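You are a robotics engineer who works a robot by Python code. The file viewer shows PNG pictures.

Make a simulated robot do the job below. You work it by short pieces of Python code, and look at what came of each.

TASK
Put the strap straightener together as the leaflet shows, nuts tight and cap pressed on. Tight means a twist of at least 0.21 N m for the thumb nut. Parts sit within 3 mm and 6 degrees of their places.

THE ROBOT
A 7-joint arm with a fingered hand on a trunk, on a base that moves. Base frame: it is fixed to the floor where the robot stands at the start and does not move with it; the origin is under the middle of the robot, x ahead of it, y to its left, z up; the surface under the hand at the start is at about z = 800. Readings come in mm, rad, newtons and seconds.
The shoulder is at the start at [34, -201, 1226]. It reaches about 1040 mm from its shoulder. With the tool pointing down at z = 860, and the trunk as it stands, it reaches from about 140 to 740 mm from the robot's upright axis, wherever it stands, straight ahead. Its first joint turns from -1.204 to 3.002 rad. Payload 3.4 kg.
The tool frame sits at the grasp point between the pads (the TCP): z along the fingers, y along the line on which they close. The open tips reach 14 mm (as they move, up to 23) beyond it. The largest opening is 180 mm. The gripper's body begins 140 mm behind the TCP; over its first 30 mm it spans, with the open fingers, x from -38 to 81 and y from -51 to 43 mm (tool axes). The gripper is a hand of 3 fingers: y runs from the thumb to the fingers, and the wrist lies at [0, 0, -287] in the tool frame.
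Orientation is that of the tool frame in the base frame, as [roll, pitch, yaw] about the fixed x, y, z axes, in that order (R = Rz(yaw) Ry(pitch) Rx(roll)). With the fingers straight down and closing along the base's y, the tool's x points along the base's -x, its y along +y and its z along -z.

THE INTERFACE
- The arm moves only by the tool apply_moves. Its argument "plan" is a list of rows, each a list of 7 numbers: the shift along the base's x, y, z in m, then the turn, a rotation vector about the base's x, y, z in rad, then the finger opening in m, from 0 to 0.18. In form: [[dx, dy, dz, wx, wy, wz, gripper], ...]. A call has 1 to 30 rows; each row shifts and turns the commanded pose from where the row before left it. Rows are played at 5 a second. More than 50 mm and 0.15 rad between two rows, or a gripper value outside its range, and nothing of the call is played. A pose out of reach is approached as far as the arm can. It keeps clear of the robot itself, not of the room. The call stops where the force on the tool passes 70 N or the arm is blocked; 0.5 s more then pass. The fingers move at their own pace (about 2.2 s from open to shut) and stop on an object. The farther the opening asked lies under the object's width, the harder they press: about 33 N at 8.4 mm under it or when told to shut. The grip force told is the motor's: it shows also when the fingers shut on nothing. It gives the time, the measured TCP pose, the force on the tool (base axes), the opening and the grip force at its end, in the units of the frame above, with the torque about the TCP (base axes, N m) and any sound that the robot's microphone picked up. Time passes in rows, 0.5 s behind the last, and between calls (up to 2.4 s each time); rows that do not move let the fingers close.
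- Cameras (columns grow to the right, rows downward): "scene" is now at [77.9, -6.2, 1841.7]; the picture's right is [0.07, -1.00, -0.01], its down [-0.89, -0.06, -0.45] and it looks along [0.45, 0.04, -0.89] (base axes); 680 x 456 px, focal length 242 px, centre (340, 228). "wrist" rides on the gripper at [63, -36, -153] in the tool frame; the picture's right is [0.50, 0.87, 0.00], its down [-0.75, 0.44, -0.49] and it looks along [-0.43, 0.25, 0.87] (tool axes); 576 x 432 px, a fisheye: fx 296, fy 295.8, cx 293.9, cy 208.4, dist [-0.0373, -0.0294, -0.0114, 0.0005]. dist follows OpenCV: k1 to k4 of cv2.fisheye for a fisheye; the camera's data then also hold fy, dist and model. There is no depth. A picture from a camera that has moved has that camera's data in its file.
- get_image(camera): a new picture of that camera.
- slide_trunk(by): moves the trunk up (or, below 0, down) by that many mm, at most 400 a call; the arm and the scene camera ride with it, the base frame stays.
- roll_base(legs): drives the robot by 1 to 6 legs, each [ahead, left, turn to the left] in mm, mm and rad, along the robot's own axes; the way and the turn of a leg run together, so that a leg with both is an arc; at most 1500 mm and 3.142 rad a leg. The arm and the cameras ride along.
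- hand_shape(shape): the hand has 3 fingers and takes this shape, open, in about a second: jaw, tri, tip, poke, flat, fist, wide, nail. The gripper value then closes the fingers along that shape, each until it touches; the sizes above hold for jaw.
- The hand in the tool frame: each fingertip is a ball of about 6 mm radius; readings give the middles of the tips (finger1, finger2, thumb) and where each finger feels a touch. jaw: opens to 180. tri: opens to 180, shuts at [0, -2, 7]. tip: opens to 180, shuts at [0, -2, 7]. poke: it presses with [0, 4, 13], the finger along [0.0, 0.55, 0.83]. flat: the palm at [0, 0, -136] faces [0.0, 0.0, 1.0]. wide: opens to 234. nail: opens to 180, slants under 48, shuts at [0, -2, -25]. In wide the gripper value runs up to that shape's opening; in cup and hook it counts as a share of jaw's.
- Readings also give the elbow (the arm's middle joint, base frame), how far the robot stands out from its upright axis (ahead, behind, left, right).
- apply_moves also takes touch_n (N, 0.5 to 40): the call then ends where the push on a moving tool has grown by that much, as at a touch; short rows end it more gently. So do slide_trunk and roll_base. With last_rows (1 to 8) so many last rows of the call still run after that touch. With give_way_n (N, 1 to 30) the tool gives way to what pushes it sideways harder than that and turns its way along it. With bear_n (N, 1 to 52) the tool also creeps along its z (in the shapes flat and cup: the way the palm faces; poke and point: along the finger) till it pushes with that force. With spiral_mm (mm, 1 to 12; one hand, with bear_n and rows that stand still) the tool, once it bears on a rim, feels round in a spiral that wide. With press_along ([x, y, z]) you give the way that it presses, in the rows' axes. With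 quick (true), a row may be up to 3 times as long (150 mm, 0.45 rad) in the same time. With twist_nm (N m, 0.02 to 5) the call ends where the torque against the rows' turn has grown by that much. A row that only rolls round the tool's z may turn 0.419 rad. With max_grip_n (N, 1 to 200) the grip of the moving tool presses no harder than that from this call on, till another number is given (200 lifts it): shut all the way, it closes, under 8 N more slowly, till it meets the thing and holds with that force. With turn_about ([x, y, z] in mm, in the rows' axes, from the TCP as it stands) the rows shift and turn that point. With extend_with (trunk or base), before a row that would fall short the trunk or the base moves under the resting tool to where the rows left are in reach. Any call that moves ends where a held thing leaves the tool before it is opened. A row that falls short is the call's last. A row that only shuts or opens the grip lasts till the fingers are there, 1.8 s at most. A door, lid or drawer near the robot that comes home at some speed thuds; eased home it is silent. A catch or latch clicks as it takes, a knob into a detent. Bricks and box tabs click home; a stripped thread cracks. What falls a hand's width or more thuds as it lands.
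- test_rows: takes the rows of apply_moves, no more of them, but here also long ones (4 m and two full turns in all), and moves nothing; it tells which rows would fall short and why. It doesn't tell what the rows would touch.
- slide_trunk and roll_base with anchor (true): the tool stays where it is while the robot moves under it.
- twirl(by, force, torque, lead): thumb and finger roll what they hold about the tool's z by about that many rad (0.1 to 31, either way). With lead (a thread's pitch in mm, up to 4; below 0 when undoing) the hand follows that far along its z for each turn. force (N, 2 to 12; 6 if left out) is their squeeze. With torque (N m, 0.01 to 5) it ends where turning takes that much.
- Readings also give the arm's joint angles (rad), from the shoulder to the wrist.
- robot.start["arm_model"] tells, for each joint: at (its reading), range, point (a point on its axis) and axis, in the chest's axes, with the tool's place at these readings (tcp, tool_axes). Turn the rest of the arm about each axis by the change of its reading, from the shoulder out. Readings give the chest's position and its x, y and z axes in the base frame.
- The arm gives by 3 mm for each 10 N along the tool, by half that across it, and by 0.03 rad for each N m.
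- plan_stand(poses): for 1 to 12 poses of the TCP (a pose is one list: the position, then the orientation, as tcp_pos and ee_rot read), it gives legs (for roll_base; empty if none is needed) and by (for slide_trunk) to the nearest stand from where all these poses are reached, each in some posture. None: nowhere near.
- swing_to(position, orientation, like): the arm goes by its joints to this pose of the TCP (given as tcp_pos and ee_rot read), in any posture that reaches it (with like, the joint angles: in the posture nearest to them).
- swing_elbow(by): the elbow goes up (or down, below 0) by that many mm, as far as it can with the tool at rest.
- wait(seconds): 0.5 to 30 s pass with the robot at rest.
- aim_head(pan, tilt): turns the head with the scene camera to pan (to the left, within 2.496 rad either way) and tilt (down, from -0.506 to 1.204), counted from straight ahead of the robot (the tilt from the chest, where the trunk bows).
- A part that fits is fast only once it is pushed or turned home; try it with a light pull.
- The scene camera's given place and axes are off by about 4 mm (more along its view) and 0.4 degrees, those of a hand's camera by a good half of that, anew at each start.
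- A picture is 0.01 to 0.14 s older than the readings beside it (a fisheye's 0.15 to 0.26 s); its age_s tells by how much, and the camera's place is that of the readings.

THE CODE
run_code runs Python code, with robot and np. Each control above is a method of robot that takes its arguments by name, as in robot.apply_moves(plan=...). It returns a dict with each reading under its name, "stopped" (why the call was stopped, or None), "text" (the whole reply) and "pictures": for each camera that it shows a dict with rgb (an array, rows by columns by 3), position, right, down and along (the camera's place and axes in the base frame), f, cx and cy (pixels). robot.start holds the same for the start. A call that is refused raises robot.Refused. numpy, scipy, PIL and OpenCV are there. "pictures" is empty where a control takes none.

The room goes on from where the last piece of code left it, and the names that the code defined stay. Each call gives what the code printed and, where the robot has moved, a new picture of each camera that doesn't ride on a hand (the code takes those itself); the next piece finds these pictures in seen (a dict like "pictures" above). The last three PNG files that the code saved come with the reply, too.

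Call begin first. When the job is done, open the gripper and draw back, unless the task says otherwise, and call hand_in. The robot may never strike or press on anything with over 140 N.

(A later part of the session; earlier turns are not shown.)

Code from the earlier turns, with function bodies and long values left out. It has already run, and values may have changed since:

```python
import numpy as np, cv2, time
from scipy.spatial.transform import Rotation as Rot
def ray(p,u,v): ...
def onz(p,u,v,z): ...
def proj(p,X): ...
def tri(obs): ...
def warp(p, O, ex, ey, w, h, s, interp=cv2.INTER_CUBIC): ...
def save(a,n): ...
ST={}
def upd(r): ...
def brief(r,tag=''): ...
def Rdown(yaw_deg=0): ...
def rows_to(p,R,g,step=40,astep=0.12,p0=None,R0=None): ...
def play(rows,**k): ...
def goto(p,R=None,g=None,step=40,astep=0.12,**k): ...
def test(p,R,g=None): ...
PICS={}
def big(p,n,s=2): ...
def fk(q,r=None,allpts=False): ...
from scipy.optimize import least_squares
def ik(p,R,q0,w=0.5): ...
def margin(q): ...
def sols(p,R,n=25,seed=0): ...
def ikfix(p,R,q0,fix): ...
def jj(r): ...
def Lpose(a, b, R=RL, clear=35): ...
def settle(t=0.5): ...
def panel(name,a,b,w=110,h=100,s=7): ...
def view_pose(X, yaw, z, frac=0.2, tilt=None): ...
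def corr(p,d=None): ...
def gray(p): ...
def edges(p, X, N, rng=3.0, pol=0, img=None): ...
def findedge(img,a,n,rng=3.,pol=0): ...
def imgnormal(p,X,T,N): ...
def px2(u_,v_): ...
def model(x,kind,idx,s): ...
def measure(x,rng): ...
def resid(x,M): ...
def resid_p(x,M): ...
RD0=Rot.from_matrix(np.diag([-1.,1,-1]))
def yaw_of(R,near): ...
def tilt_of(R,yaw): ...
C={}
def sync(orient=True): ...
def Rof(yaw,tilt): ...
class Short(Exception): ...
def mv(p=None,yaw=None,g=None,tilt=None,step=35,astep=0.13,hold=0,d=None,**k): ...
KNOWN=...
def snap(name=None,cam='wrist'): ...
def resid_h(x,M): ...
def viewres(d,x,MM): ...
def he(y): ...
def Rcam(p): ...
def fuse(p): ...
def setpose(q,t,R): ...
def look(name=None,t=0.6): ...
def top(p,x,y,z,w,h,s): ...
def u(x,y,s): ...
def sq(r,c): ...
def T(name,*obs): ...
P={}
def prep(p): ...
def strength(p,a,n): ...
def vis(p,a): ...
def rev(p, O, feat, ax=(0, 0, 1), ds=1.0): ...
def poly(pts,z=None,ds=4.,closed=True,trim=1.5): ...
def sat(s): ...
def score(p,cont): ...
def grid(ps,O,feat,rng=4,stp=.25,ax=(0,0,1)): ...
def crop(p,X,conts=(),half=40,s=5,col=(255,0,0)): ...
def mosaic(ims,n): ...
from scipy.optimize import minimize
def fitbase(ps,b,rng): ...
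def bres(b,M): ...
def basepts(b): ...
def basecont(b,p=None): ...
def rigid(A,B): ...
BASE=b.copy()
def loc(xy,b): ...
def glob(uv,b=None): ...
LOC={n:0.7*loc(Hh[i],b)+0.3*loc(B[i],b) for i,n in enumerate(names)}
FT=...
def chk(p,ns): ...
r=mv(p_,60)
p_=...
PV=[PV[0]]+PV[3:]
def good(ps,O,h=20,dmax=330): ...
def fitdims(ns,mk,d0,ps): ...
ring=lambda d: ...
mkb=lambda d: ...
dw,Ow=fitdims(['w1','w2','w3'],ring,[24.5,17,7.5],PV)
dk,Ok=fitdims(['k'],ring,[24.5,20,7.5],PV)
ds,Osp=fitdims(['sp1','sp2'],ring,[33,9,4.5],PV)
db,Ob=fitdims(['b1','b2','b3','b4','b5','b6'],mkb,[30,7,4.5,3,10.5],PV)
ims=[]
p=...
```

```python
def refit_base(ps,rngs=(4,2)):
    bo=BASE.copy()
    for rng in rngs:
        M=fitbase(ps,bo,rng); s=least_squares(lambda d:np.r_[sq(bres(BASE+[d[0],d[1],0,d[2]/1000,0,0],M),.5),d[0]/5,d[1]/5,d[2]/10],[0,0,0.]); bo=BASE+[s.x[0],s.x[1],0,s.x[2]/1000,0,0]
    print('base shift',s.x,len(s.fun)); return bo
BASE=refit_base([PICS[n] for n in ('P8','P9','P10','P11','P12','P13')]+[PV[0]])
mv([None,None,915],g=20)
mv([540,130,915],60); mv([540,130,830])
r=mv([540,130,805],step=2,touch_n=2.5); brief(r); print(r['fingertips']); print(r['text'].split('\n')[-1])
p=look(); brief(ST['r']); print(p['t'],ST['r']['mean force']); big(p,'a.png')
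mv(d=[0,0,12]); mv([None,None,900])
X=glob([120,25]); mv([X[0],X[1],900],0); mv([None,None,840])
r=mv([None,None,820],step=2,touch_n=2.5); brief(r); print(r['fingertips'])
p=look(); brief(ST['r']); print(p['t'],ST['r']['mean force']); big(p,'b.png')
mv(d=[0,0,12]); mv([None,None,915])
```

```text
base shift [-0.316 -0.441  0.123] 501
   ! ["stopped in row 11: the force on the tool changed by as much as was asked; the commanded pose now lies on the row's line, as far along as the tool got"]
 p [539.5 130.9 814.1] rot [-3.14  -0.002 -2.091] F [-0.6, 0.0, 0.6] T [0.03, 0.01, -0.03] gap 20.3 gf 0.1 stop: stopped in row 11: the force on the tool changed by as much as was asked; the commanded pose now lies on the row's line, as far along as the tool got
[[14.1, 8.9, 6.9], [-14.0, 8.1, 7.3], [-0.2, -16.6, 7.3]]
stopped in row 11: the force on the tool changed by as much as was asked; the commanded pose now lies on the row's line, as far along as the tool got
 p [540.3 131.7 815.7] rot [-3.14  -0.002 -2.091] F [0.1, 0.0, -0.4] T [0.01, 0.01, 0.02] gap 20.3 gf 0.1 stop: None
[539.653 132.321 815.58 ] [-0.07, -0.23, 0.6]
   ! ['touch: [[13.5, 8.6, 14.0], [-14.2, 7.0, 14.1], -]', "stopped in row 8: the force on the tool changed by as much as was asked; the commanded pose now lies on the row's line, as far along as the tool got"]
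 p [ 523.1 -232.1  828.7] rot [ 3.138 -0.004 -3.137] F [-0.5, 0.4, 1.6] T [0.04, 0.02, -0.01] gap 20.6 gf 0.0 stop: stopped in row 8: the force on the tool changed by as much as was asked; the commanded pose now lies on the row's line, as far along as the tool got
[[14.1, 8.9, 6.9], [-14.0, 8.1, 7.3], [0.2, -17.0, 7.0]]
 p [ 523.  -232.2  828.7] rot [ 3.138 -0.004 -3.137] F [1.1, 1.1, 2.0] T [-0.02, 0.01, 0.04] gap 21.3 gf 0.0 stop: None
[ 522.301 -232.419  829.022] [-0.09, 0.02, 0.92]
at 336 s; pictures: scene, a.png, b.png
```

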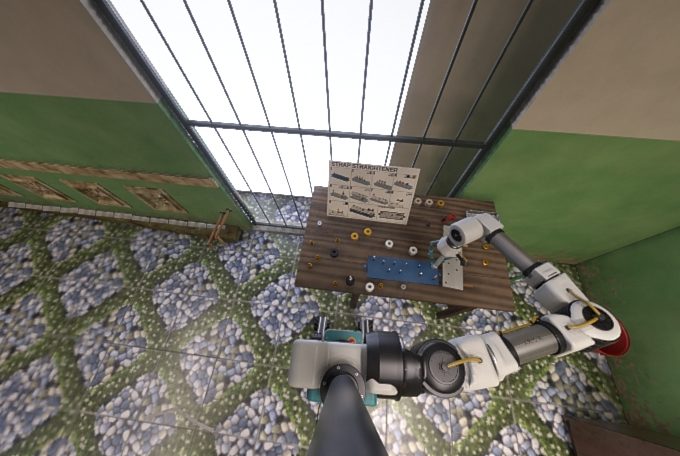

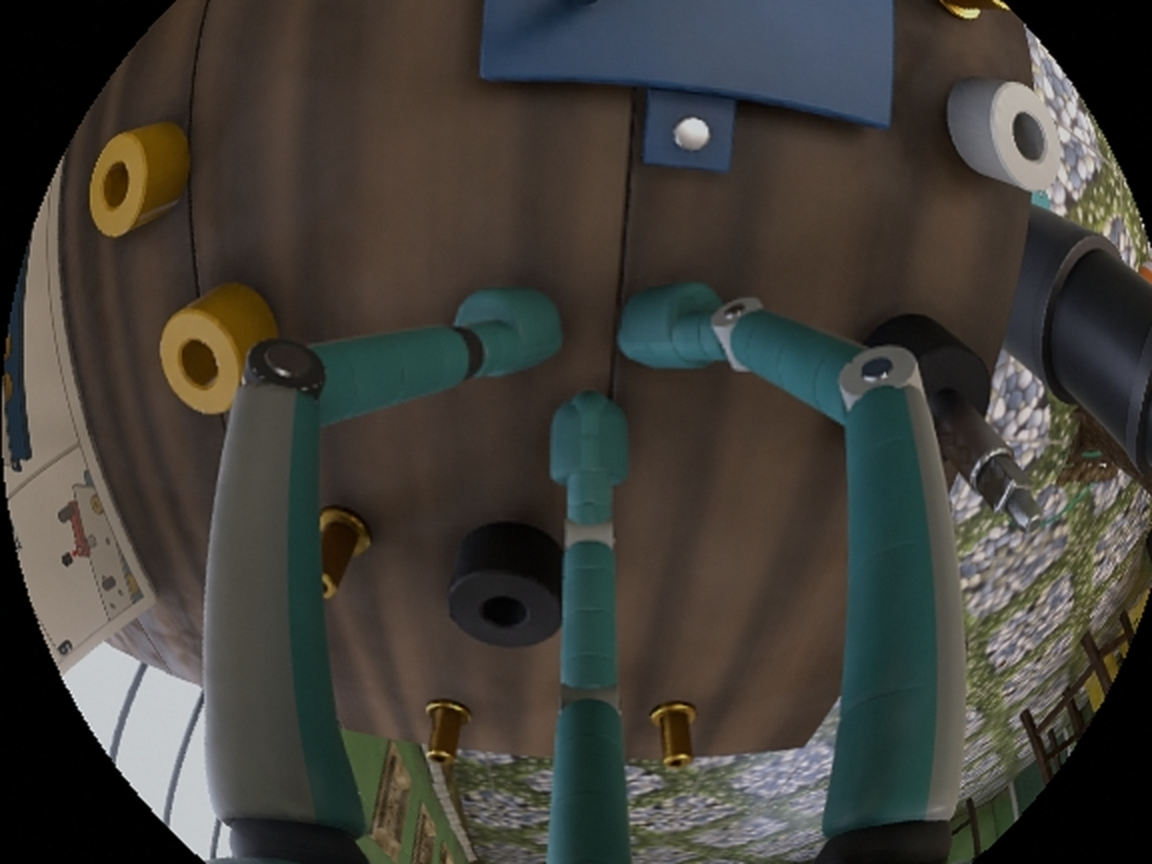

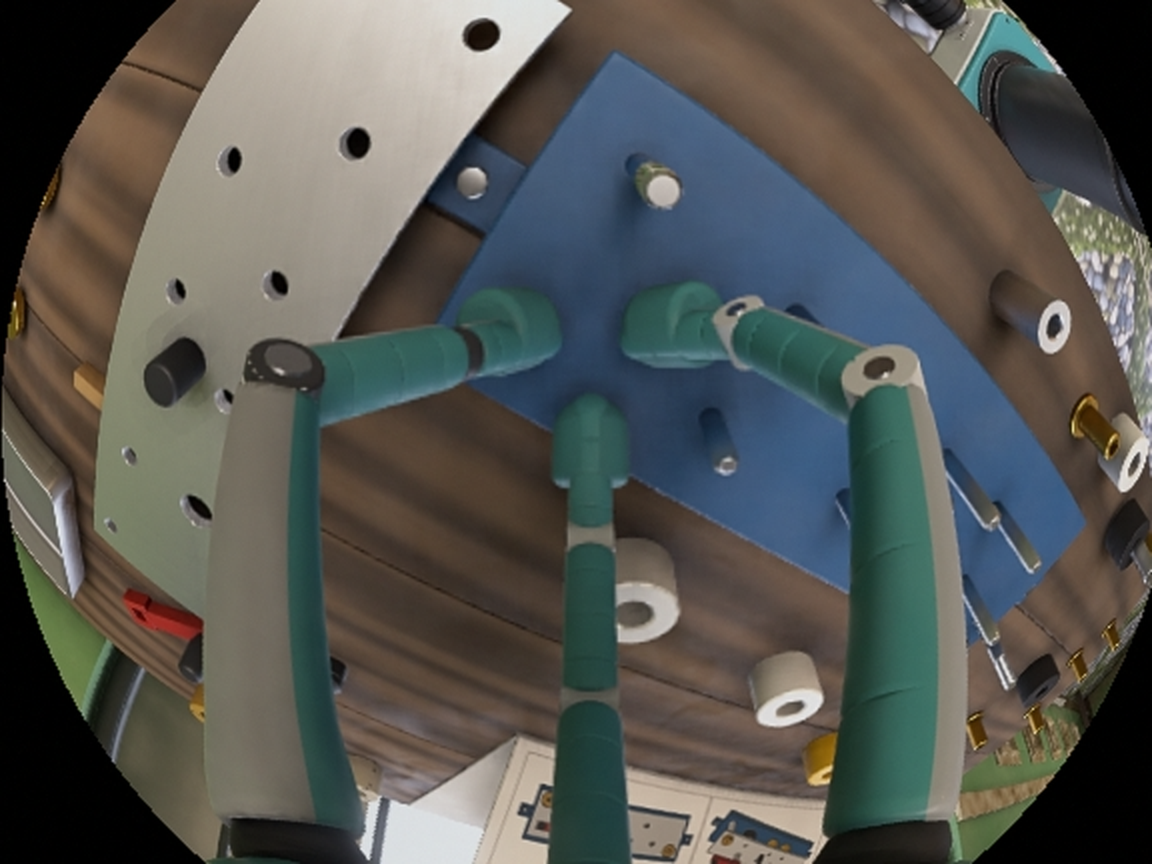

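```python
pt=setpose(ST['pic'],[0,0,0],Rot.identity())
def onplane(p,uv,n,d):
    r=ray(p,*uv); n=np.array(n,float); return p['position']+r*(d-p['position']@n)/(r@n)
for nm,uv,xo in (('distal joint',(476,348),4),('mid joint',(290,358),8),('tip',(562,335),0),('pad back',(470,310),8)):
    print(nm,onplane(pt,u(*uv,2),[1,0,0],xo))
n1=np.array([.5,-.866,0])
for nm,uv,xo in (('distal joint',(738,310),6),('mid joint',(879,368),8),('tip',(624,330),0)):
    X=onplane(pt,u(*uv,2),n1,xo); print(nm,X,X@[.866,.5,0])
def tr(p,g=0.4):
    C['p']=C['p']+g*(p['t']-C['p'])
    e=(p['Rt']*Rof(C['yaw'],C['tilt']).inv()).as_rotvec()
    C['tilt']=C['tilt']+0.15*np.array([e[0],e[1],0])
ZT=801.7
FT={'w':[('c',26,18.,'all',48),('c',26,7.8,'all',24)],'y':[('c',26,18.,'all',48),('c',26,7.8,'all',24)],'k':[('c',26,20.5,'all',48),('c',26,7.8,'all',24)],'b':[('c',30.6,6.9,'all',24),('c',30.6,4.2,'all',16),('c',0.8,11.4,(-2,2),30)],'s':[('c',32.8,10.2,'all',32),('c',32.8,4.6,'all',16)]}
O=np.array([*P['b1'][:2],ZT])
mv([O[0],O[1],905],60,g=44); mv([None,None,856]); p=look(); tr(p)
Q,sc=grid([p],O,FT['b'],4); print(Q,sc,p['t'])
save(crop(p,Q+[0,0,20],[rev(p,Q,FT['b'])],half=80,s=6),'a.png')
```

```text
distal joint [  4.    -32.209 -29.915]
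mid joint [  8.    -60.165 -73.105]
tip [ 0.    -9.942 14.26 ]
pad back [  8.    -37.484 -21.172]
distal joint [ 40.31   16.345 -23.058] 43.08102815700286
mid joint [ 53.692  21.762 -73.404] 57.378541646339556
tip [10.107  5.836 16.39 ] 11.670536270074926
[635.331 205.893 801.7  ] 0.4850808487866468 [632.827 205.663 855.219]
at 340 s; pictures: scene, a.png
```

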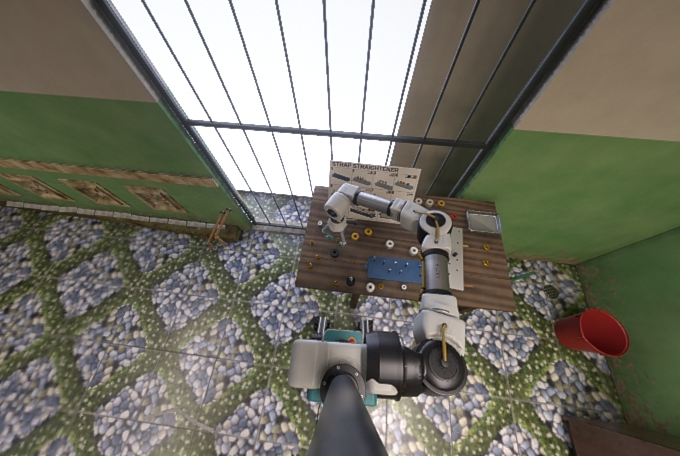

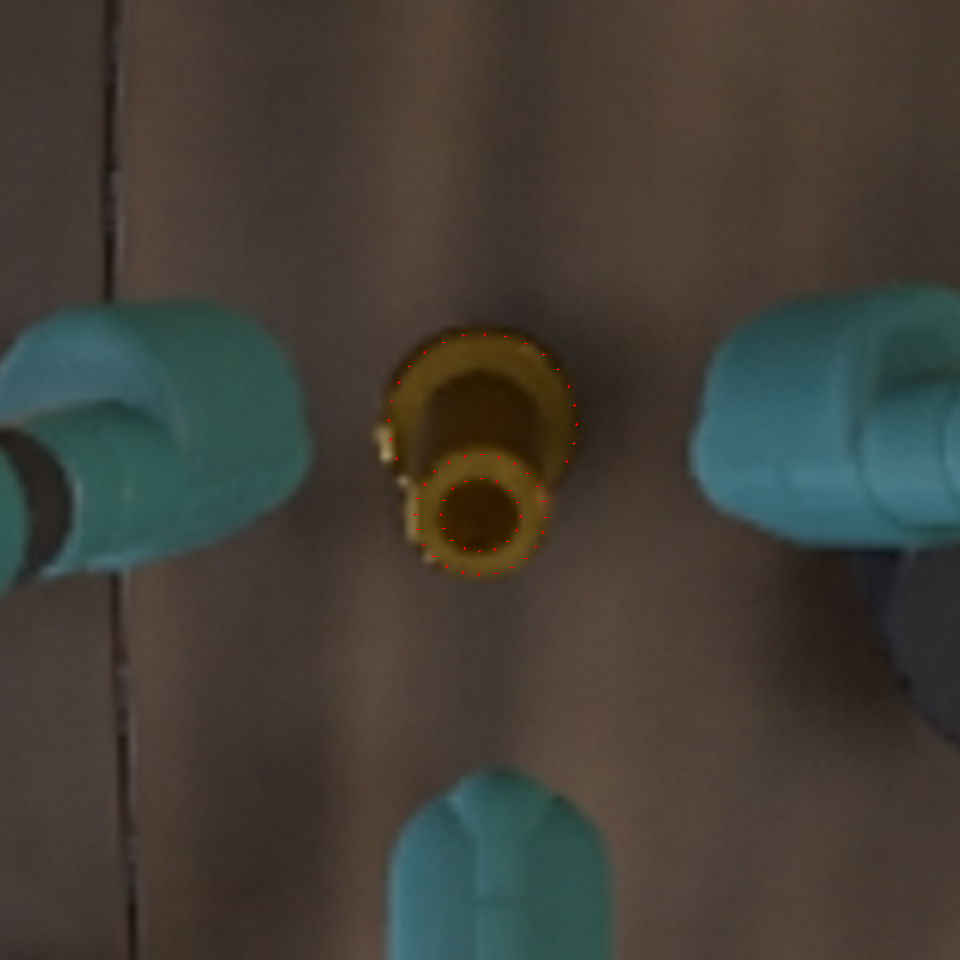

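```python
src = r'''
def tr(p,g=0.4):
    C['p']=C['p']+g*(p['t']-C['p'])
    e=(p['Rt']*Rof(C['yaw'],C['tilt']).inv()).as_rotvec()
    C['tilt']=C['tilt']+0.15*np.array([e[0],e[1],0])
def centre(O,ft,zt,tol=0.45,n=5,zc=7,rng=3,show=None):
    for i in range(n):
        p=look(t=0.5); Q,sc=grid([p],O,ft,rng); O=Q
        e=Q[:2]-(p['t']+p['Rt'].apply([0,0,zc]))[:2]; ez=zt-p['t'][2]
        print('   centre',Q[:2].round(2),'sc %.2f'%sc,'err',e.round(2),round(ez,1),'tilt',(tilt_of(p['Rt'],C['yaw'])[:2]*1000).round(1))
        if np.linalg.norm(e)<tol and abs(ez)<1.2: break
        if i<n-1: mv(d=[*(e*.85),ez*.7 if abs(ez)>.8 else 0])
    return Q,p
def grip(f,g=0,hold=3):
    r=mv(g=g,max_grip_n=f,hold=hold); brief(r,'grip'); return r
def inhand(p,ft,zfoot,rng=2.5,fit_tilt=True):
    # foot of the held part in the tool frame (z=zfoot), and its axis
    prep(p); q=setpose(p,[0,0,0],RD0)
    O,sc=grid([q],[0,0,-zfoot],ft,rng); ax=np.array([0,0,1.])
    if fit_tilt:
        H=max(f[1] for f in ft)
        f=lambda v:-score(q,rev(q,[v[0],v[1],-zfoot],ft,[(v[2]-v[0])/H,(v[3]-v[1])/H,1]))
        v=minimize(f,np.r_[O[:2],O[:2]],method='Nelder-Mead',options=dict(xatol=.02,fatol=.01,initial_simplex=np.r_[O[:2],O[:2]]+np.vstack([np.zeros(4),np.eye(4)*.6]))).x
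        O=np.array([v[0],v[1],-zfoot]); ax=np.array([(v[2]-v[0])/H,(v[3]-v[1])/H,1])
    im=crop(q,O+ax*15,[rev(q,O,ft,ax)],half=60,s=6)
    return RD0.inv().apply(O),RD0.inv().apply(ax),sc,im
'''
open('h8.py','w').write(src); exec(src)
mv([Q[0],Q[1],829],g=34,step=8)
Q,p=centre(Q,FT['b'],829)
im0=crop(p,Q+[0,0,15],[rev(p,Q,FT['b'])],half=60,s=6)
r=grip(10); print(r['fingertips'])
p=look(); zf=p['t'][2]-ZT
f0,a0,sc,im1=inhand(p,FT['b'],zf); print(f0,a0,sc)
mv(d=[0,0,24],step=8); p=look(); brief(ST['r'])
f0,a0,sc,im2=inhand(p,FT['b'],zf); print(f0,a0,sc)
save(mosaic([im0,im1,im2],2),'a.png')
```

```text
centre [635.56 205.85] sc 0.54 err [1.54 0.12] -1.0 tilt [-0.1  3.2]
   centre [636.07 207.32] sc 0.54 err [-0.12 -0.21] 0.2 tilt [0.  3.1]
   ! ['touch: [[6.1, 2.6, 7.3], [-5.0, 2.6, 7.6], [0.7, -9.0, 5.9]]']
grip p [636.5 205.5 827.9] rot [ 3.139 -0.001 -2.09 ] F [0.4, -0.2, -0.2] T [0.02, 0.04, 0.0] gap 12.2 gf 10.4 stop: None
[[9.4, 5.2, 6.8], [-7.3, 4.6, 7.7], [-0.2, -12.5, 5.9]]
[-0.13  -0.74  26.679] [-0.016 -0.012 -1.   ] 0.5393796965385355
   ! ['touch: [[5.4, 1.7, 7.3], [-6.3, 1.2, 6.7], [-0.1, -8.3, 7.4]]']
 p [636.7 207.6 853.4] rot [ 3.139 -0.001 -2.09 ] F [-0.9, 0.4, -0.2] T [0.01, 0.02, 0.0] gap 12.3 gf 10.1 stop: None
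[ 0.163 -1.501 26.679] [-0.018 -0.003 -1.   ] 0.515005499510591
at 348 s; pictures: scene, a.png
```

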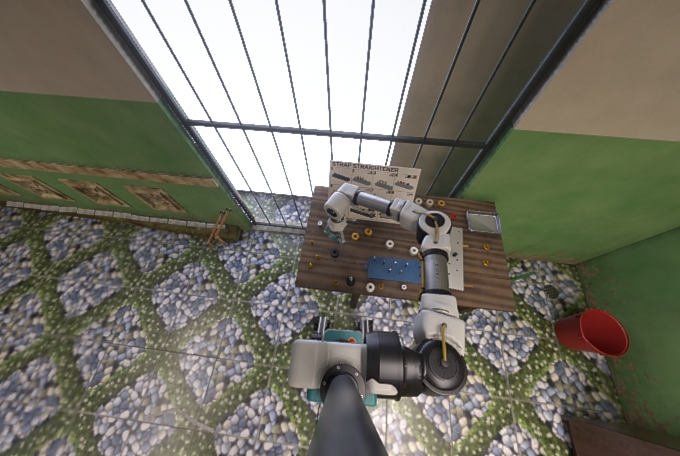

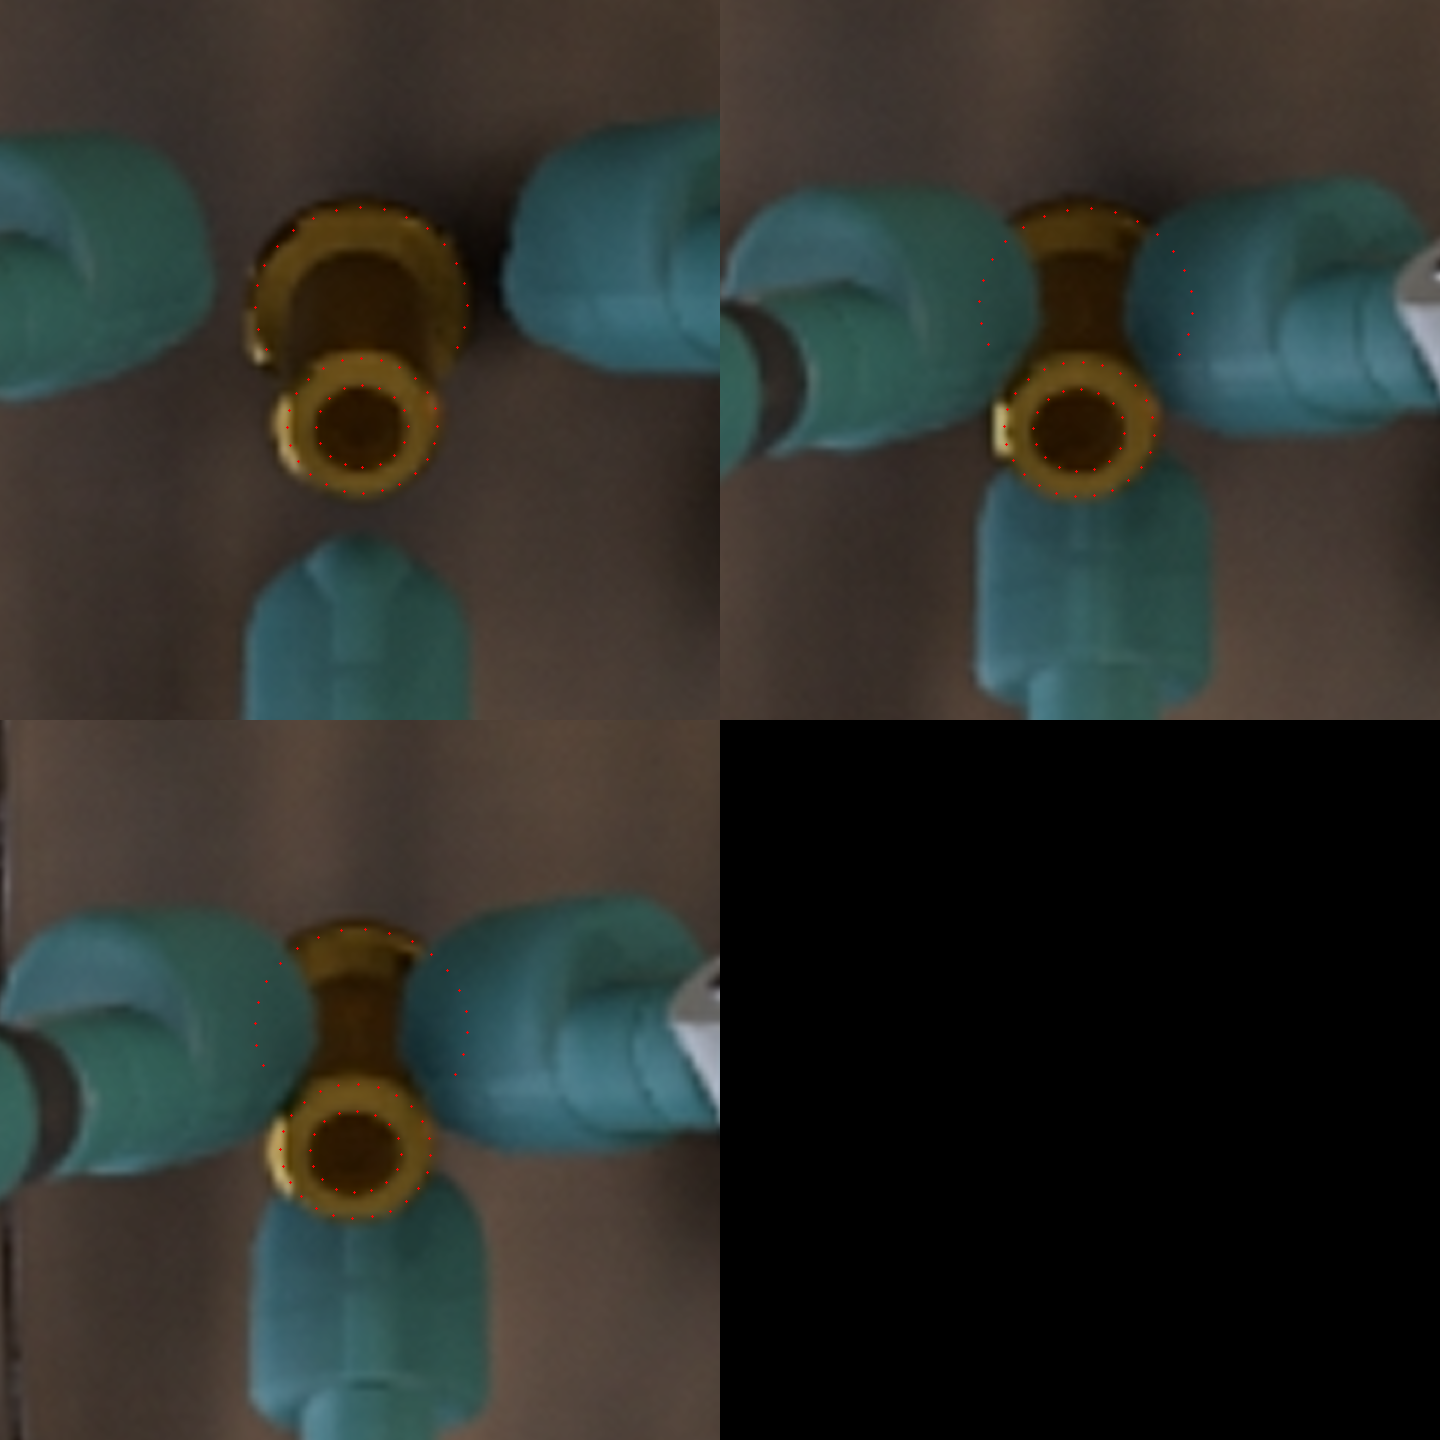

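```python
src = r'''
PH={'S1':52,'S2':52,'D':26,'A1':40,'A2':40,'A3':40,'B1':40,'B2':40,'B3':40}
ON={}
def pinfeat(n):
    h=PH[n]
    if n in ON: return ON[n]
    return [('s',4,h-3,4.0,14),('c',h-2,4.,'far',24)]
def reg(p,skip=(),mask=None,verbose=True):
    prep(p); t0=p['t']; R0=p['Rt']
    def pose(d): return setpose(p,t0+d[:3],Rot.from_rotvec(d[3:]/1000)*R0)
    d=np.zeros(6); rgb=p['rgb'].astype(float); img=(rgb[...,2]-rgb[...,0])/(rgb.sum(2)+30)*300
    def free(a):
        ok=vis(p,a)
        if mask is not None:
            for c,r in mask: ok&=np.linalg.norm(a-c,axis=1)>r
        return ok
    for rng in (4,2):
        q=pose(d); X,T,N=basecont(BASE); a,n=imgnormal(q,X,T,N); e,st,ok=findedge(img,a,n,rng,-1)
        v=X-q['position']; v/=np.linalg.norm(v,axis=1)[:,None]
        ok&=free(a)&(st>12)&((v*N).sum(1)>0)&(np.linalg.norm(a-[294,208],axis=1)<250)
        X,e,n=X[ok],e[ok],n[ok]; pts=[]
        for nm in PH:
            if nm in skip: continue
            O=glob(LOC[nm]); c=proj(q,O+[0,0,PH[nm]*.7])
            if np.linalg.norm(c-[294,208])>215 or c[1]<12 or c[1]>400: continue
            K=rev(q,O,pinfeat(nm)); 
            if free(proj(q,K[0])).mean()<.85: continue
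            Q,sc=grid([q],O,pinfeat(nm),2. if rng>3 else 1.,.25)
            if sc>.25: pts.append((nm,O+[0,0,PH[nm]*.75],proj(q,Q+[0,0,PH[nm]*.75])))
        def f(d):
            q=pose(d); r=[sq(((proj(q,X)-e)*n).sum(1),.4)*.5]
            r+=[sq(proj(q,O)-m,.5) for nm,O,m in pts]
            return np.concatenate(r+[d[:2]/.9,d[2:3]/.5,d[3:]/1.2])
        s=least_squares(f,d); d=s.x
    sd=np.sqrt(np.diag(np.linalg.inv(s.jac.T@s.jac)))
    if verbose: print('   reg',d.round(2),'sd',sd[:3].round(2),len(X),[a[0] for a in pts])
    return pose(d)
'''
open('h9.py','w').write(src); exec(src)
KNOWN.add('touch')
X=glob(LOC['A1'])
mv([None,None,915]); mv([X[0],X[1],915],60); mv([None,None,887],step=15)
p=look(); tr(p); hm=[(proj(p,p['t']+[0,0,-12]),32)]
q=reg(p,skip=['A1'],mask=hm)
f0,a0,sc,im2=inhand(p,FT['b'],zf); print(f0,a0,sc)
print('foot',q['t']+q['Rt'].apply(f0),'pin',X)
im=crop(q,q['t'],[basecont(BASE)]+[rev(q,glob(LOC[n]),pinfeat(n)) for n in PH],half=150,s=4)
save(im,'a.png'); save(im2,'b.png')
```

```text
reg [-1.14 -0.29  0.33  0.02  0.24  0.4 ] sd [0.14 0.21 0.27] 72 ['A2', 'B1', 'B2']
[-1.22  -2.479 26.679] [ 0.023 -0.001 -1.   ] 0.5059503828358175
foot [530.496 -18.302 859.918] pin [527.501 -18.365 815.703]
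at 353 s; pictures: scene, a.png, b.png
```

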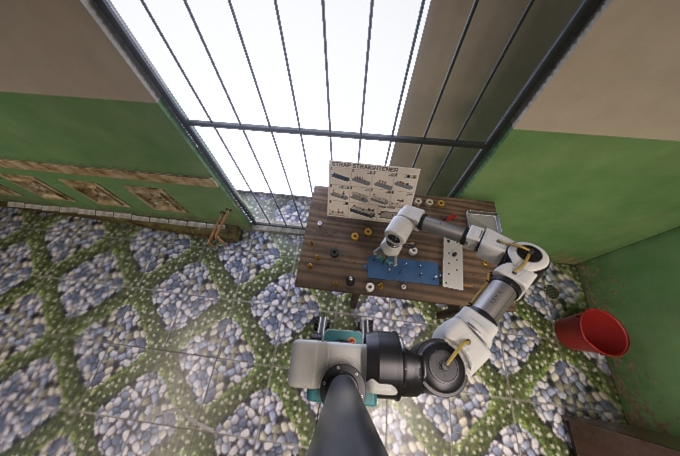

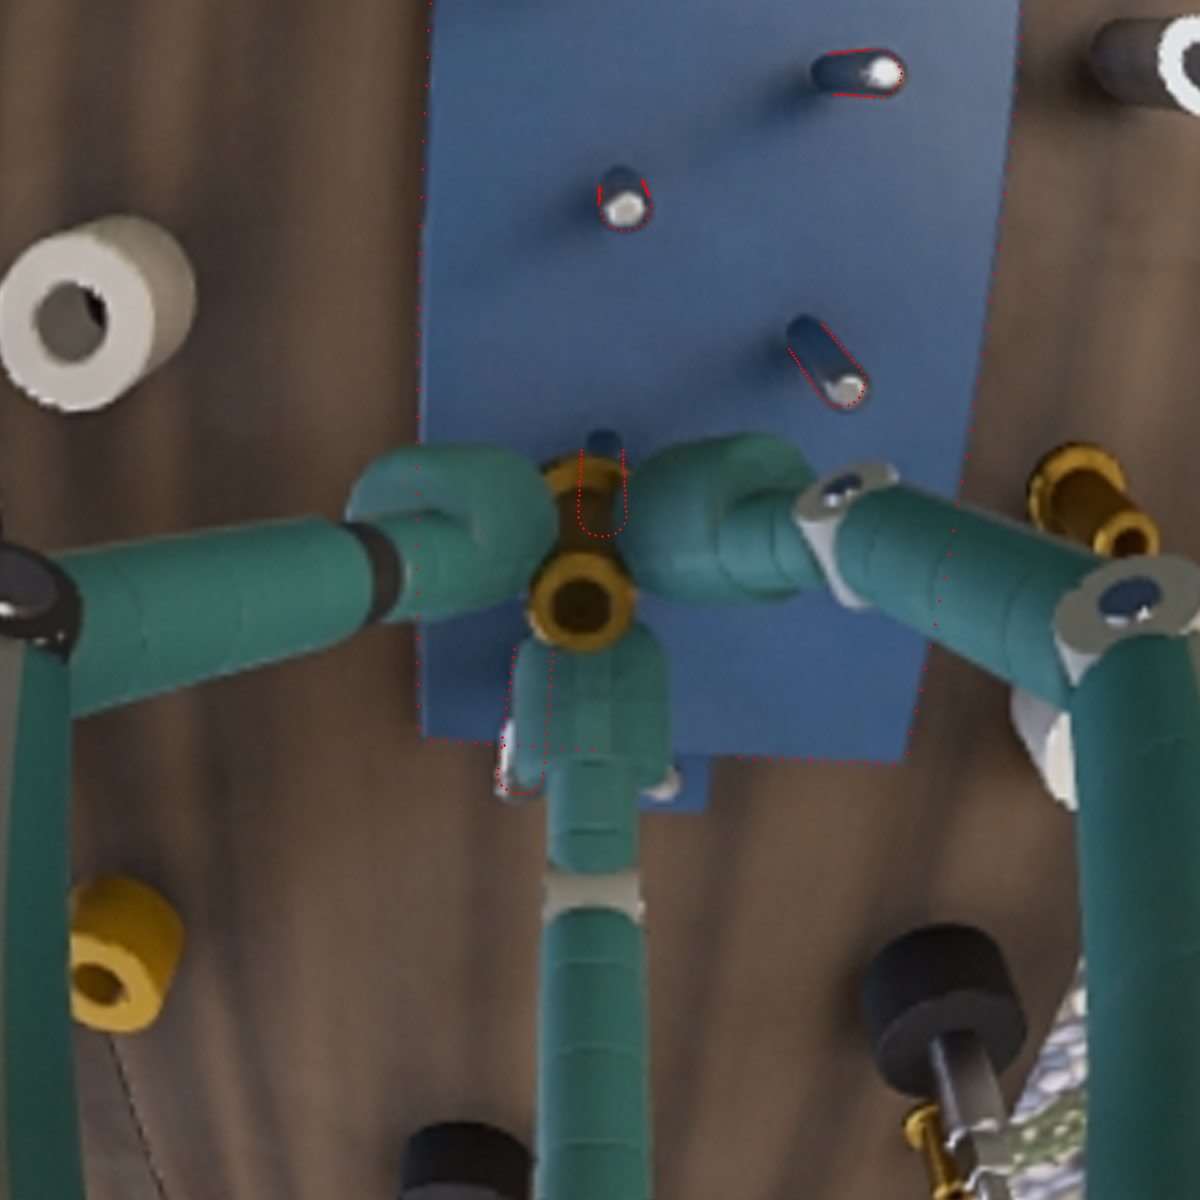

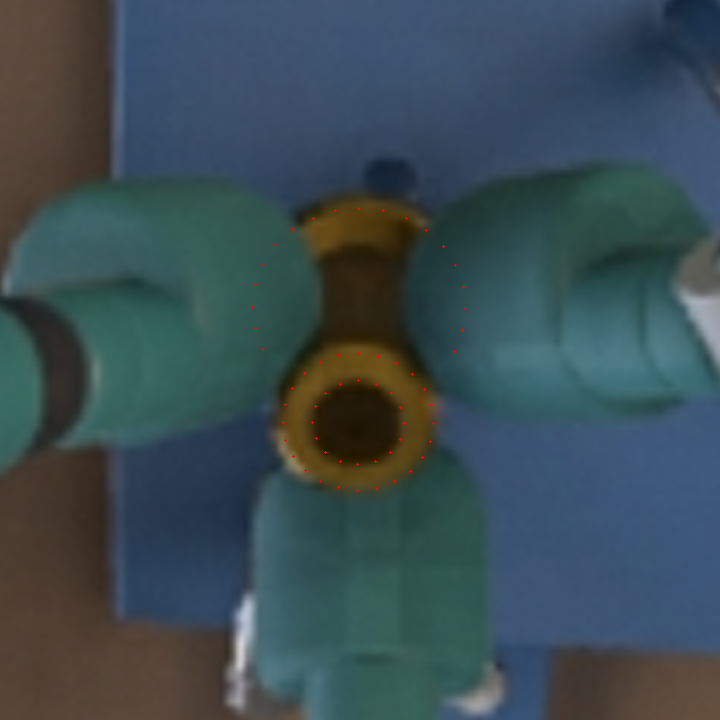

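```python
def align(nm,ft,zf,zt,tol=0.45,n=5,hr=32,fit_tilt=True,dz=-12):
    X=glob(LOC[nm])
    for i in range(n):
        p=look(t=0.5); q=reg(p,skip=[nm],mask=[(proj(p,p['t']+[0,0,dz]),hr)],verbose=(i==0))
        f0,a0,sc,im=inhand(p,ft,zf,3.5,fit_tilt)
        e=(X-(q['t']+q['Rt'].apply(f0)))[:2]; ez=zt-q['t'][2]
        print('   align foot',f0[:2].round(2),'ax',q['Rt'].apply(a0)[:2].round(3),'sc %.2f'%sc,'err',e.round(2),round(ez,1),'gap',ST['r']['finger_gap'])
        if np.linalg.norm(e)<tol: break
        if i<n-1: mv(d=[*(e*.85),ez*.7 if abs(ez)>1 else 0])
    return q,e,im
q,e,im=align('A1',FT['b'],zf,886)
print(ST['r']['text'])
save(im,'a.png')
```

```text
reg [-1.14 -0.37  0.36  0.11  0.29  0.28] sd [0.14 0.21 0.27] 72 ['A2', 'B1', 'B2']
   align foot [-1.05 -2.36] ax [-0.006 -0.018] sc 0.49 err [-2.86  0.22] -0.7 gap 13.1
   align foot [-1.04 -2.57] ax [-0.012 -0.009] sc 0.52 err [-0.87  0.04] 0.0 gap 13.1
   align foot [-0.52 -3.01] ax [-0.012  0.011] sc 0.55 err [-0.09  1.22] -1.0 gap 13.1
   align foot [-0.26 -2.43] ax [0.004 0.01 ] sc 0.55 err [0.81 0.19] -0.9 gap 13.1
   align foot [-1.24 -2.35] ax [-0.008 -0.024] sc 0.54 err [ 0.37 -0.71] -0.9 gap 13.1
time: 357.0
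tcp_pos: [524.8, -17.0, 886.7]
ee_rot: [-3.14, 0.002, -2.092]
force: [-0.1, 0.0, -0.4]
mean force: [0.0, -0.31, -0.12]
ft_torque: [-0.04, 0.0, 0.0]
finger_gap: 13.1
gripper_force: 10.3
shape: tip
fingertips: [[9.4, 4.1, 6.8], [-8.9, 4.1, 6.7], [-0.2, -14.0, 7.7]]
touch: [[5.4, 1.7, 6.5], [-6.7, 0.9, 7.0], [0.7, -10.5, 6.4]]
joint angles: [1.51, 0.89, -1.838, 1.934, -1.74, 1.286, 1.59]
elbow: [388.8, -326.3, 1283.0]
trunk travel left (down, up): [-416.0, 127.0]
robot x, y, heading: [102.1, 157.4, 0.001]
stands out: [533.0, 282.0, 253.0, 564.0]
chest position: [108.9, 149.8, 1308.6]
chest axes: [[0.9999, -0.0035, -0.0135], [0.0035, 1.0, 0.0045], [0.0135, -0.0045, 0.9999]]
head pan, tilt: [0.068, 1.1]
at 357 s; pictures: scene, a.png
```

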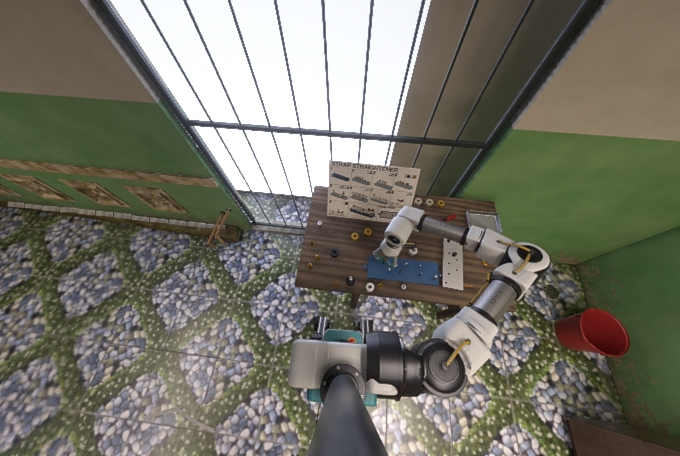

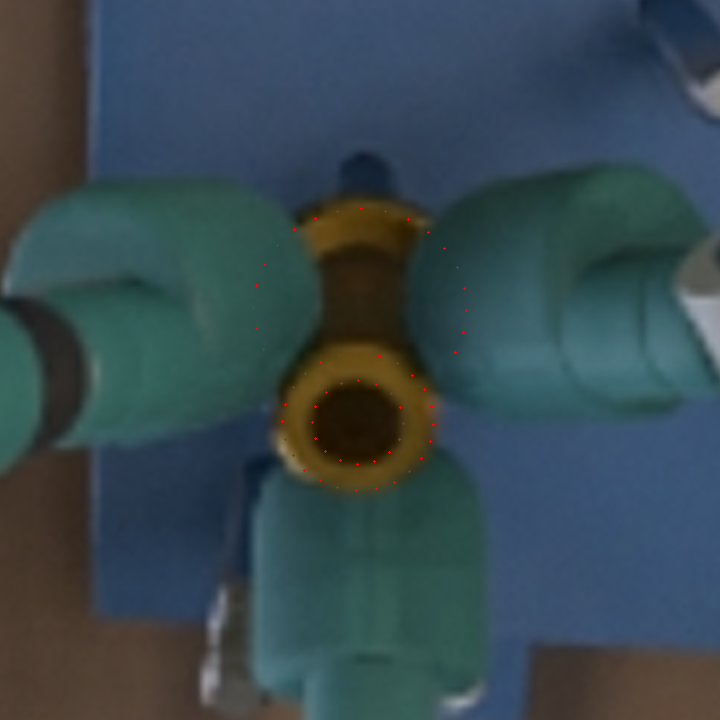

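```python
r=mv([None,None,BASE[2]+zf-4],step=2,touch_n=3); brief(r)
p=look(); brief(ST['r']); print(ST['r']['mean force'],'foot z',p['t'][2]-zf)
save(crop(p,p['t'],half=80,s=6),'a.png')
```

```text
! ["stopped in row 24: the force on the tool changed by as much as was asked; the commanded pose now lies on the row's line, as far along as the tool got"]
 p [525.8 -16.6 841.7] rot [-3.14   0.    -2.092] F [0.8, 1.7, 0.4] T [-0.03, 0.02, -0.01] gap 14.4 gf 10.0 stop: stopped in row 24: the force on the tool changed by as much as was asked; the commanded pose now lies on the row's line, as far along as the tool got
 p [525.8 -16.5 841.7] rot [-3.14   0.    -2.092] F [0.4, 0.6, 0.9] T [-0.05, 0.06, 0.01] gap 14.4 gf 10.3 stop: None
[0.76, 1.24, 0.13] foot z 814.9365388038361
at 363 s; pictures: scene, a.png
```

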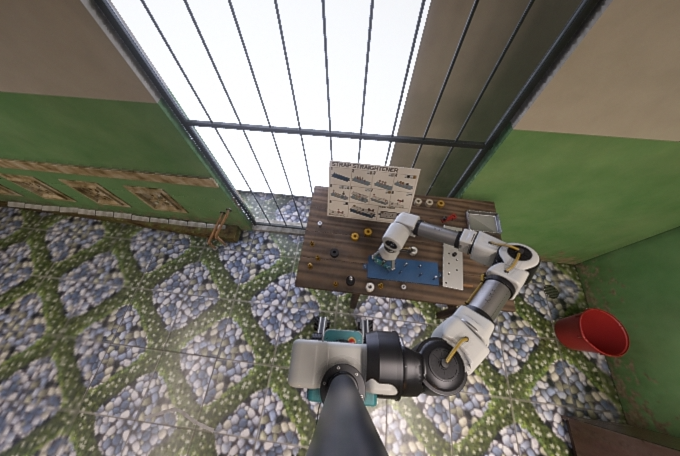

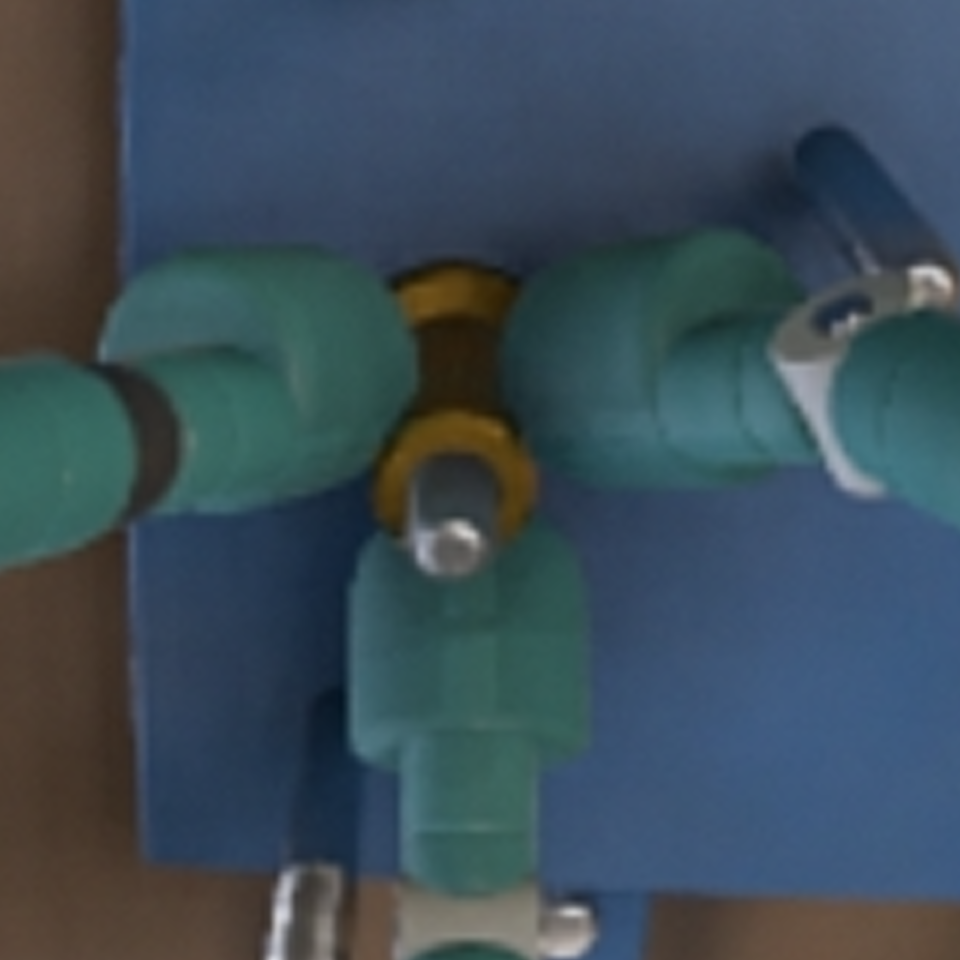

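```python
src = r'''
ZS=925
def pick(n,ft,hg,width,yaw,f=10,ztop=None,zhover=None,extra=18,z0=None,tol=0.45):
    z0=ZT if z0 is None else z0
    O=np.array([*P[n][:2],z0]); zg=z0+hg+7; ztop=z0+max(a[1] for a in ft) if ztop is None else ztop
    mv([None,None,max(ZS,C['p'][2])]); mv([O[0],O[1],ZS],yaw,g=width+extra+8); mv([None,None,ztop+24 if zhover is None else zhover],step=25)
    p=look(); tr(p,.7); Q,sc=grid([p],O,ft,5); print(n,'seen',Q[:2].round(1),'moved',(Q-O)[:2].round(1),'sc %.2f'%sc)
    assert sc>.22 and np.abs(Q-O).max()<4.8
    mv([Q[0],Q[1],None],g=width+extra)
    r=mv([None,None,zg],step=5,touch_n=4); assert not r['stopped']
    Q,p=centre(Q,ft,zg,tol=tol)
    im0=crop(p,Q+[0,0,15],[rev(p,Q,ft)],half=60,s=4)
    r=grip(f); assert abs(r['finger_gap']-width)<4.5 and r['gripper_force']>f*.7
    p=look(); zf=p['t'][2]-z0; zf=.5*zf+.5*(C['p'][2]-z0)
    mv(d=[0,0,16],step=8); r=mv([None,None,ZS]); assert not r['stopped']
    return zf,im0
def align(nm,ft,zf,zt,tol=0.45,n=4,hr=32,fit_tilt=True,dz=-12,X=None):
    X=glob(LOC[nm]) if X is None else X
    for i in range(n):
        p=look(t=0.5); q=reg(p,skip=[nm],mask=[(proj(p,p['t']+[0,0,dz]),hr)],verbose=(i==0))
        f0,a0,sc,im=inhand(p,ft,zf,4,fit_tilt)
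        if fit_tilt: f0=.5*f0+.5*inhand(p,ft,zf,4,False)[0]
        e=(X-(q['t']+q['Rt'].apply(f0)))[:2]; ez=zt-q['t'][2]
        print('   align foot',f0[:2].round(2),'ax',q['Rt'].apply(a0)[:2].round(3),'sc %.2f'%sc,'err',e.round(2),round(ez,1),'gap',ST['r']['finger_gap'])
        if np.linalg.norm(e)<tol: break
        if i<n-1: mv(d=[*(e*.85),ez*.7 if abs(ez)>1 else 0])
    return q,e,cv2.resize(im,(480,480),interpolation=cv2.INTER_AREA)
def release(g,up=30):
    mv(g=g,hold=1); mv(d=[0,0,up],step=8); mv([None,None,max(ZS,C['p'][2])])
def put(nm,ft,zf,yaw,zentry,zseat,gopen,touch=3,rel=True,**k):
    X=glob(LOC[nm]); mv([X[0],X[1],ZS],yaw); mv([None,None,zentry+4+zf],step=15)
    q,e,im=align(nm,ft,zf,zentry+4+zf,**k); assert np.linalg.norm(e)<1.0
    r=mv([None,None,zseat+zf-4],step=2,touch_n=touch)
    p=look(); foot=p['t'][2]-zf; print(nm,'foot z %.1f (seat %.1f)'%(foot,zseat),ST['r']['mean force'],ST['r']['finger_gap'])
    im2=crop(p,p['t'],half=60,s=4); ok=foot<zseat+1.5
    if ok and rel: release(gopen)
    return ok,[im,im2]
'''
open('h10.py','w').write(src); exec(src)
release(26)
ONB=[('c',30.6,6.9,'all',24),('c',0.8,11.4,(-2,2),30),('c',38,4.,'far',16)]
ON['A1']=ONB
zf,im0=pick('b2',FT['b'],20,14,40)
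ok,ims=put('A2',FT['b'],zf,27,855.7,815.7,26); print(ok)
save(mosaic([im0]+ims,3),'a.png')
```

```text
b2 seen [612.6 334.4] moved [-0.7  0.4] sc 0.52
   centre [613.22 334.35] sc 0.51 err [-0.13 -0.12] 0.7 tilt [ 2.  -1.6]
grip p [613.7 334.2 827.2] rot [ 3.14   0.001 -2.442] F [0.4, 0.5, -0.3] T [-0.02, 0.0, 0.02] gap 12.1 gf 10.1 stop: None
   reg [-1.02  0.44  0.58  0.03  0.03 -0.3 ] sd [0.13 0.22 0.24] 81 ['S1', 'D', 'A3', 'B2']
   align foot [-1.32 -2.13] ax [0.013 0.008] sc 0.64 err [-0.11  2.48] 0.2 gap 13.2
   align foot [-1.7  -2.29] ax [-0.002  0.006] sc 0.65 err [-1.28  0.43] -0.6 gap 13.3
   align foot [-1.55 -2.35] ax [0.006 0.016] sc 0.63 err [ 0.12 -0.27] -0.2 gap 13.3
   ! ["stopped in row 24: the force on the tool changed by as much as was asked; the commanded pose now lies on the row's line, as far along as the tool got"]
A2 foot z 814.8 (seat 815.7) [0.5, -0.1, 1.16] 13.1
True
at 397 s; pictures: scene, a.png
```

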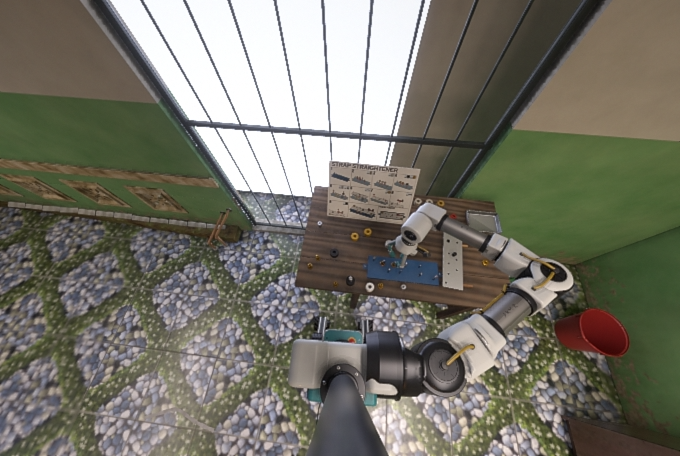

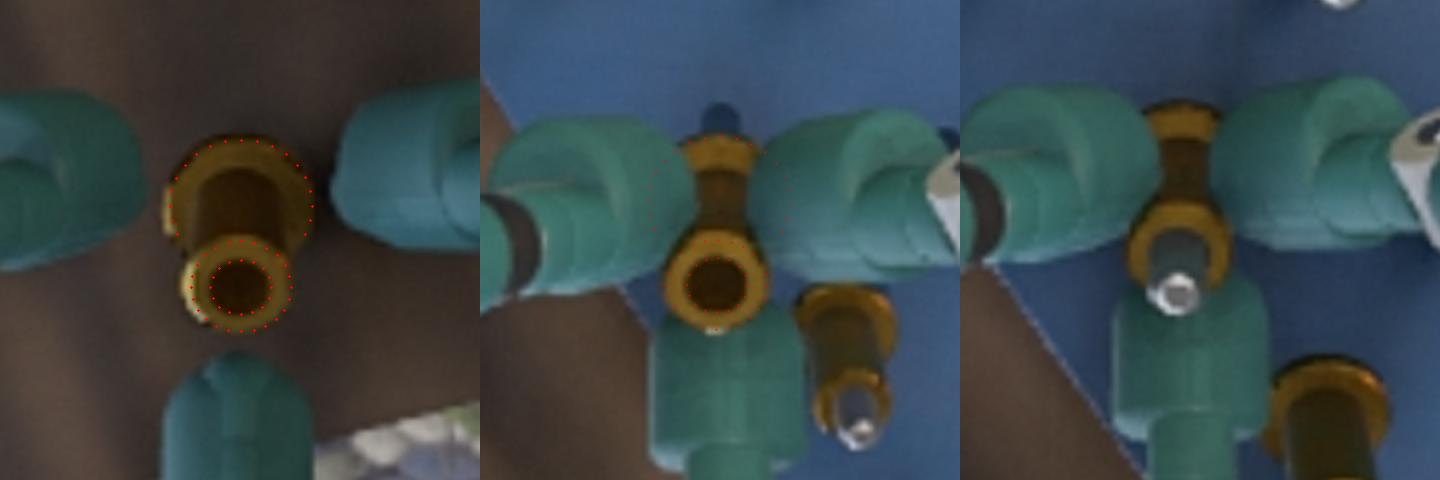

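```python
ON['A2']=ONB; out=[]
for n,yp,nm,yw in (('b3',40,'A3',27),('b4',50,'B1',87)):
    zf,im0=pick(n,FT['b'],20,14,yp)
    ok,ims=put(nm,FT['b'],zf,yw,855.7,815.7,26); out+=[im0]+ims
    save(mosaic(out,3),'a.png')
    if not ok: break
    ON[nm]=ONB
```

```text
b3 seen [539.8 297.7] moved [0.7 0.8] sc 0.46
   centre [539.18 298.4 ] sc 0.48 err [ 0.23 -0.05] 0.3 tilt [0.2 0.7]
grip p [539.2 298.8 828.8] rot [-3.141  0.    -2.437] F [0.5, 0.5, 0.3] T [-0.01, -0.01, -0.01] gap 10.9 gf 10.2 stop: None
   reg [-0.56 -0.87  0.71 -0.17  0.29  0.83] sd [0.12 0.23 0.21] 88 ['S1', 'D', 'A1', 'B1', 'B3']
   align foot [0.1  1.53] ax [-0.001  0.012] sc 0.68 err [ 1.8  -0.29] 0.3 gap 11.1
   align foot [0.23 1.33] ax [-0.006  0.025] sc 0.67 err [ 0.34 -0.63] 0.1 gap 11.1
   align foot [0.1  1.51] ax [-0.002  0.012] sc 0.65 err [ 0.49 -0.4 ] 0.2 gap 11.1
   align foot [0.15 1.52] ax [0.001 0.013] sc 0.69 err [-0.46  0.8 ] 0.9 gap 11.1
   ! ["stopped in row 24: the force on the tool changed by as much as was asked; the commanded pose now lies on the row's line, as far along as the tool got"]
A3 foot z 814.4 (seat 815.7) [-0.1, 0.2, 1.48] 11.4
b4 seen [494.  331.1] moved [-0.4  0.7] sc 0.44
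   centre [494.05 331.24] sc 0.49 err [-0.18  0.24] -0.4 tilt [ 1.6 -0.9]
grip p [494.4 330.2 829.1] rot [ 3.141  0.    -2.264] F [-0.1, -0.1, -0.3] T [-0.01, -0.01, -0.02] gap 10.2 gf 9.9 stop: None
   reg [-1.17  0.23  0.27  0.1   0.24  0.45] sd [0.13 0.21 0.26] 75 ['A2', 'A3', 'B2']
   align foot [-2.47  2.94] ax [-0.008 -0.022] sc 0.63 err [ 1.98 -2.15] -0.2 gap 9.7
   align foot [-2.34  3.17] ax [ 0.007 -0.013] sc 0.62 err [ 0.44 -0.09] -0.9 gap 9.7
   ! ["stopped in row 19: the force on the tool changed by as much as was asked; the commanded pose now lies on the row's line, as far along as the tool got"]
B1 foot z 827.7 (seat 815.7) [0.59, 2.11, -1.05] 11.2
at 451 s; pictures: scene, a.png
```

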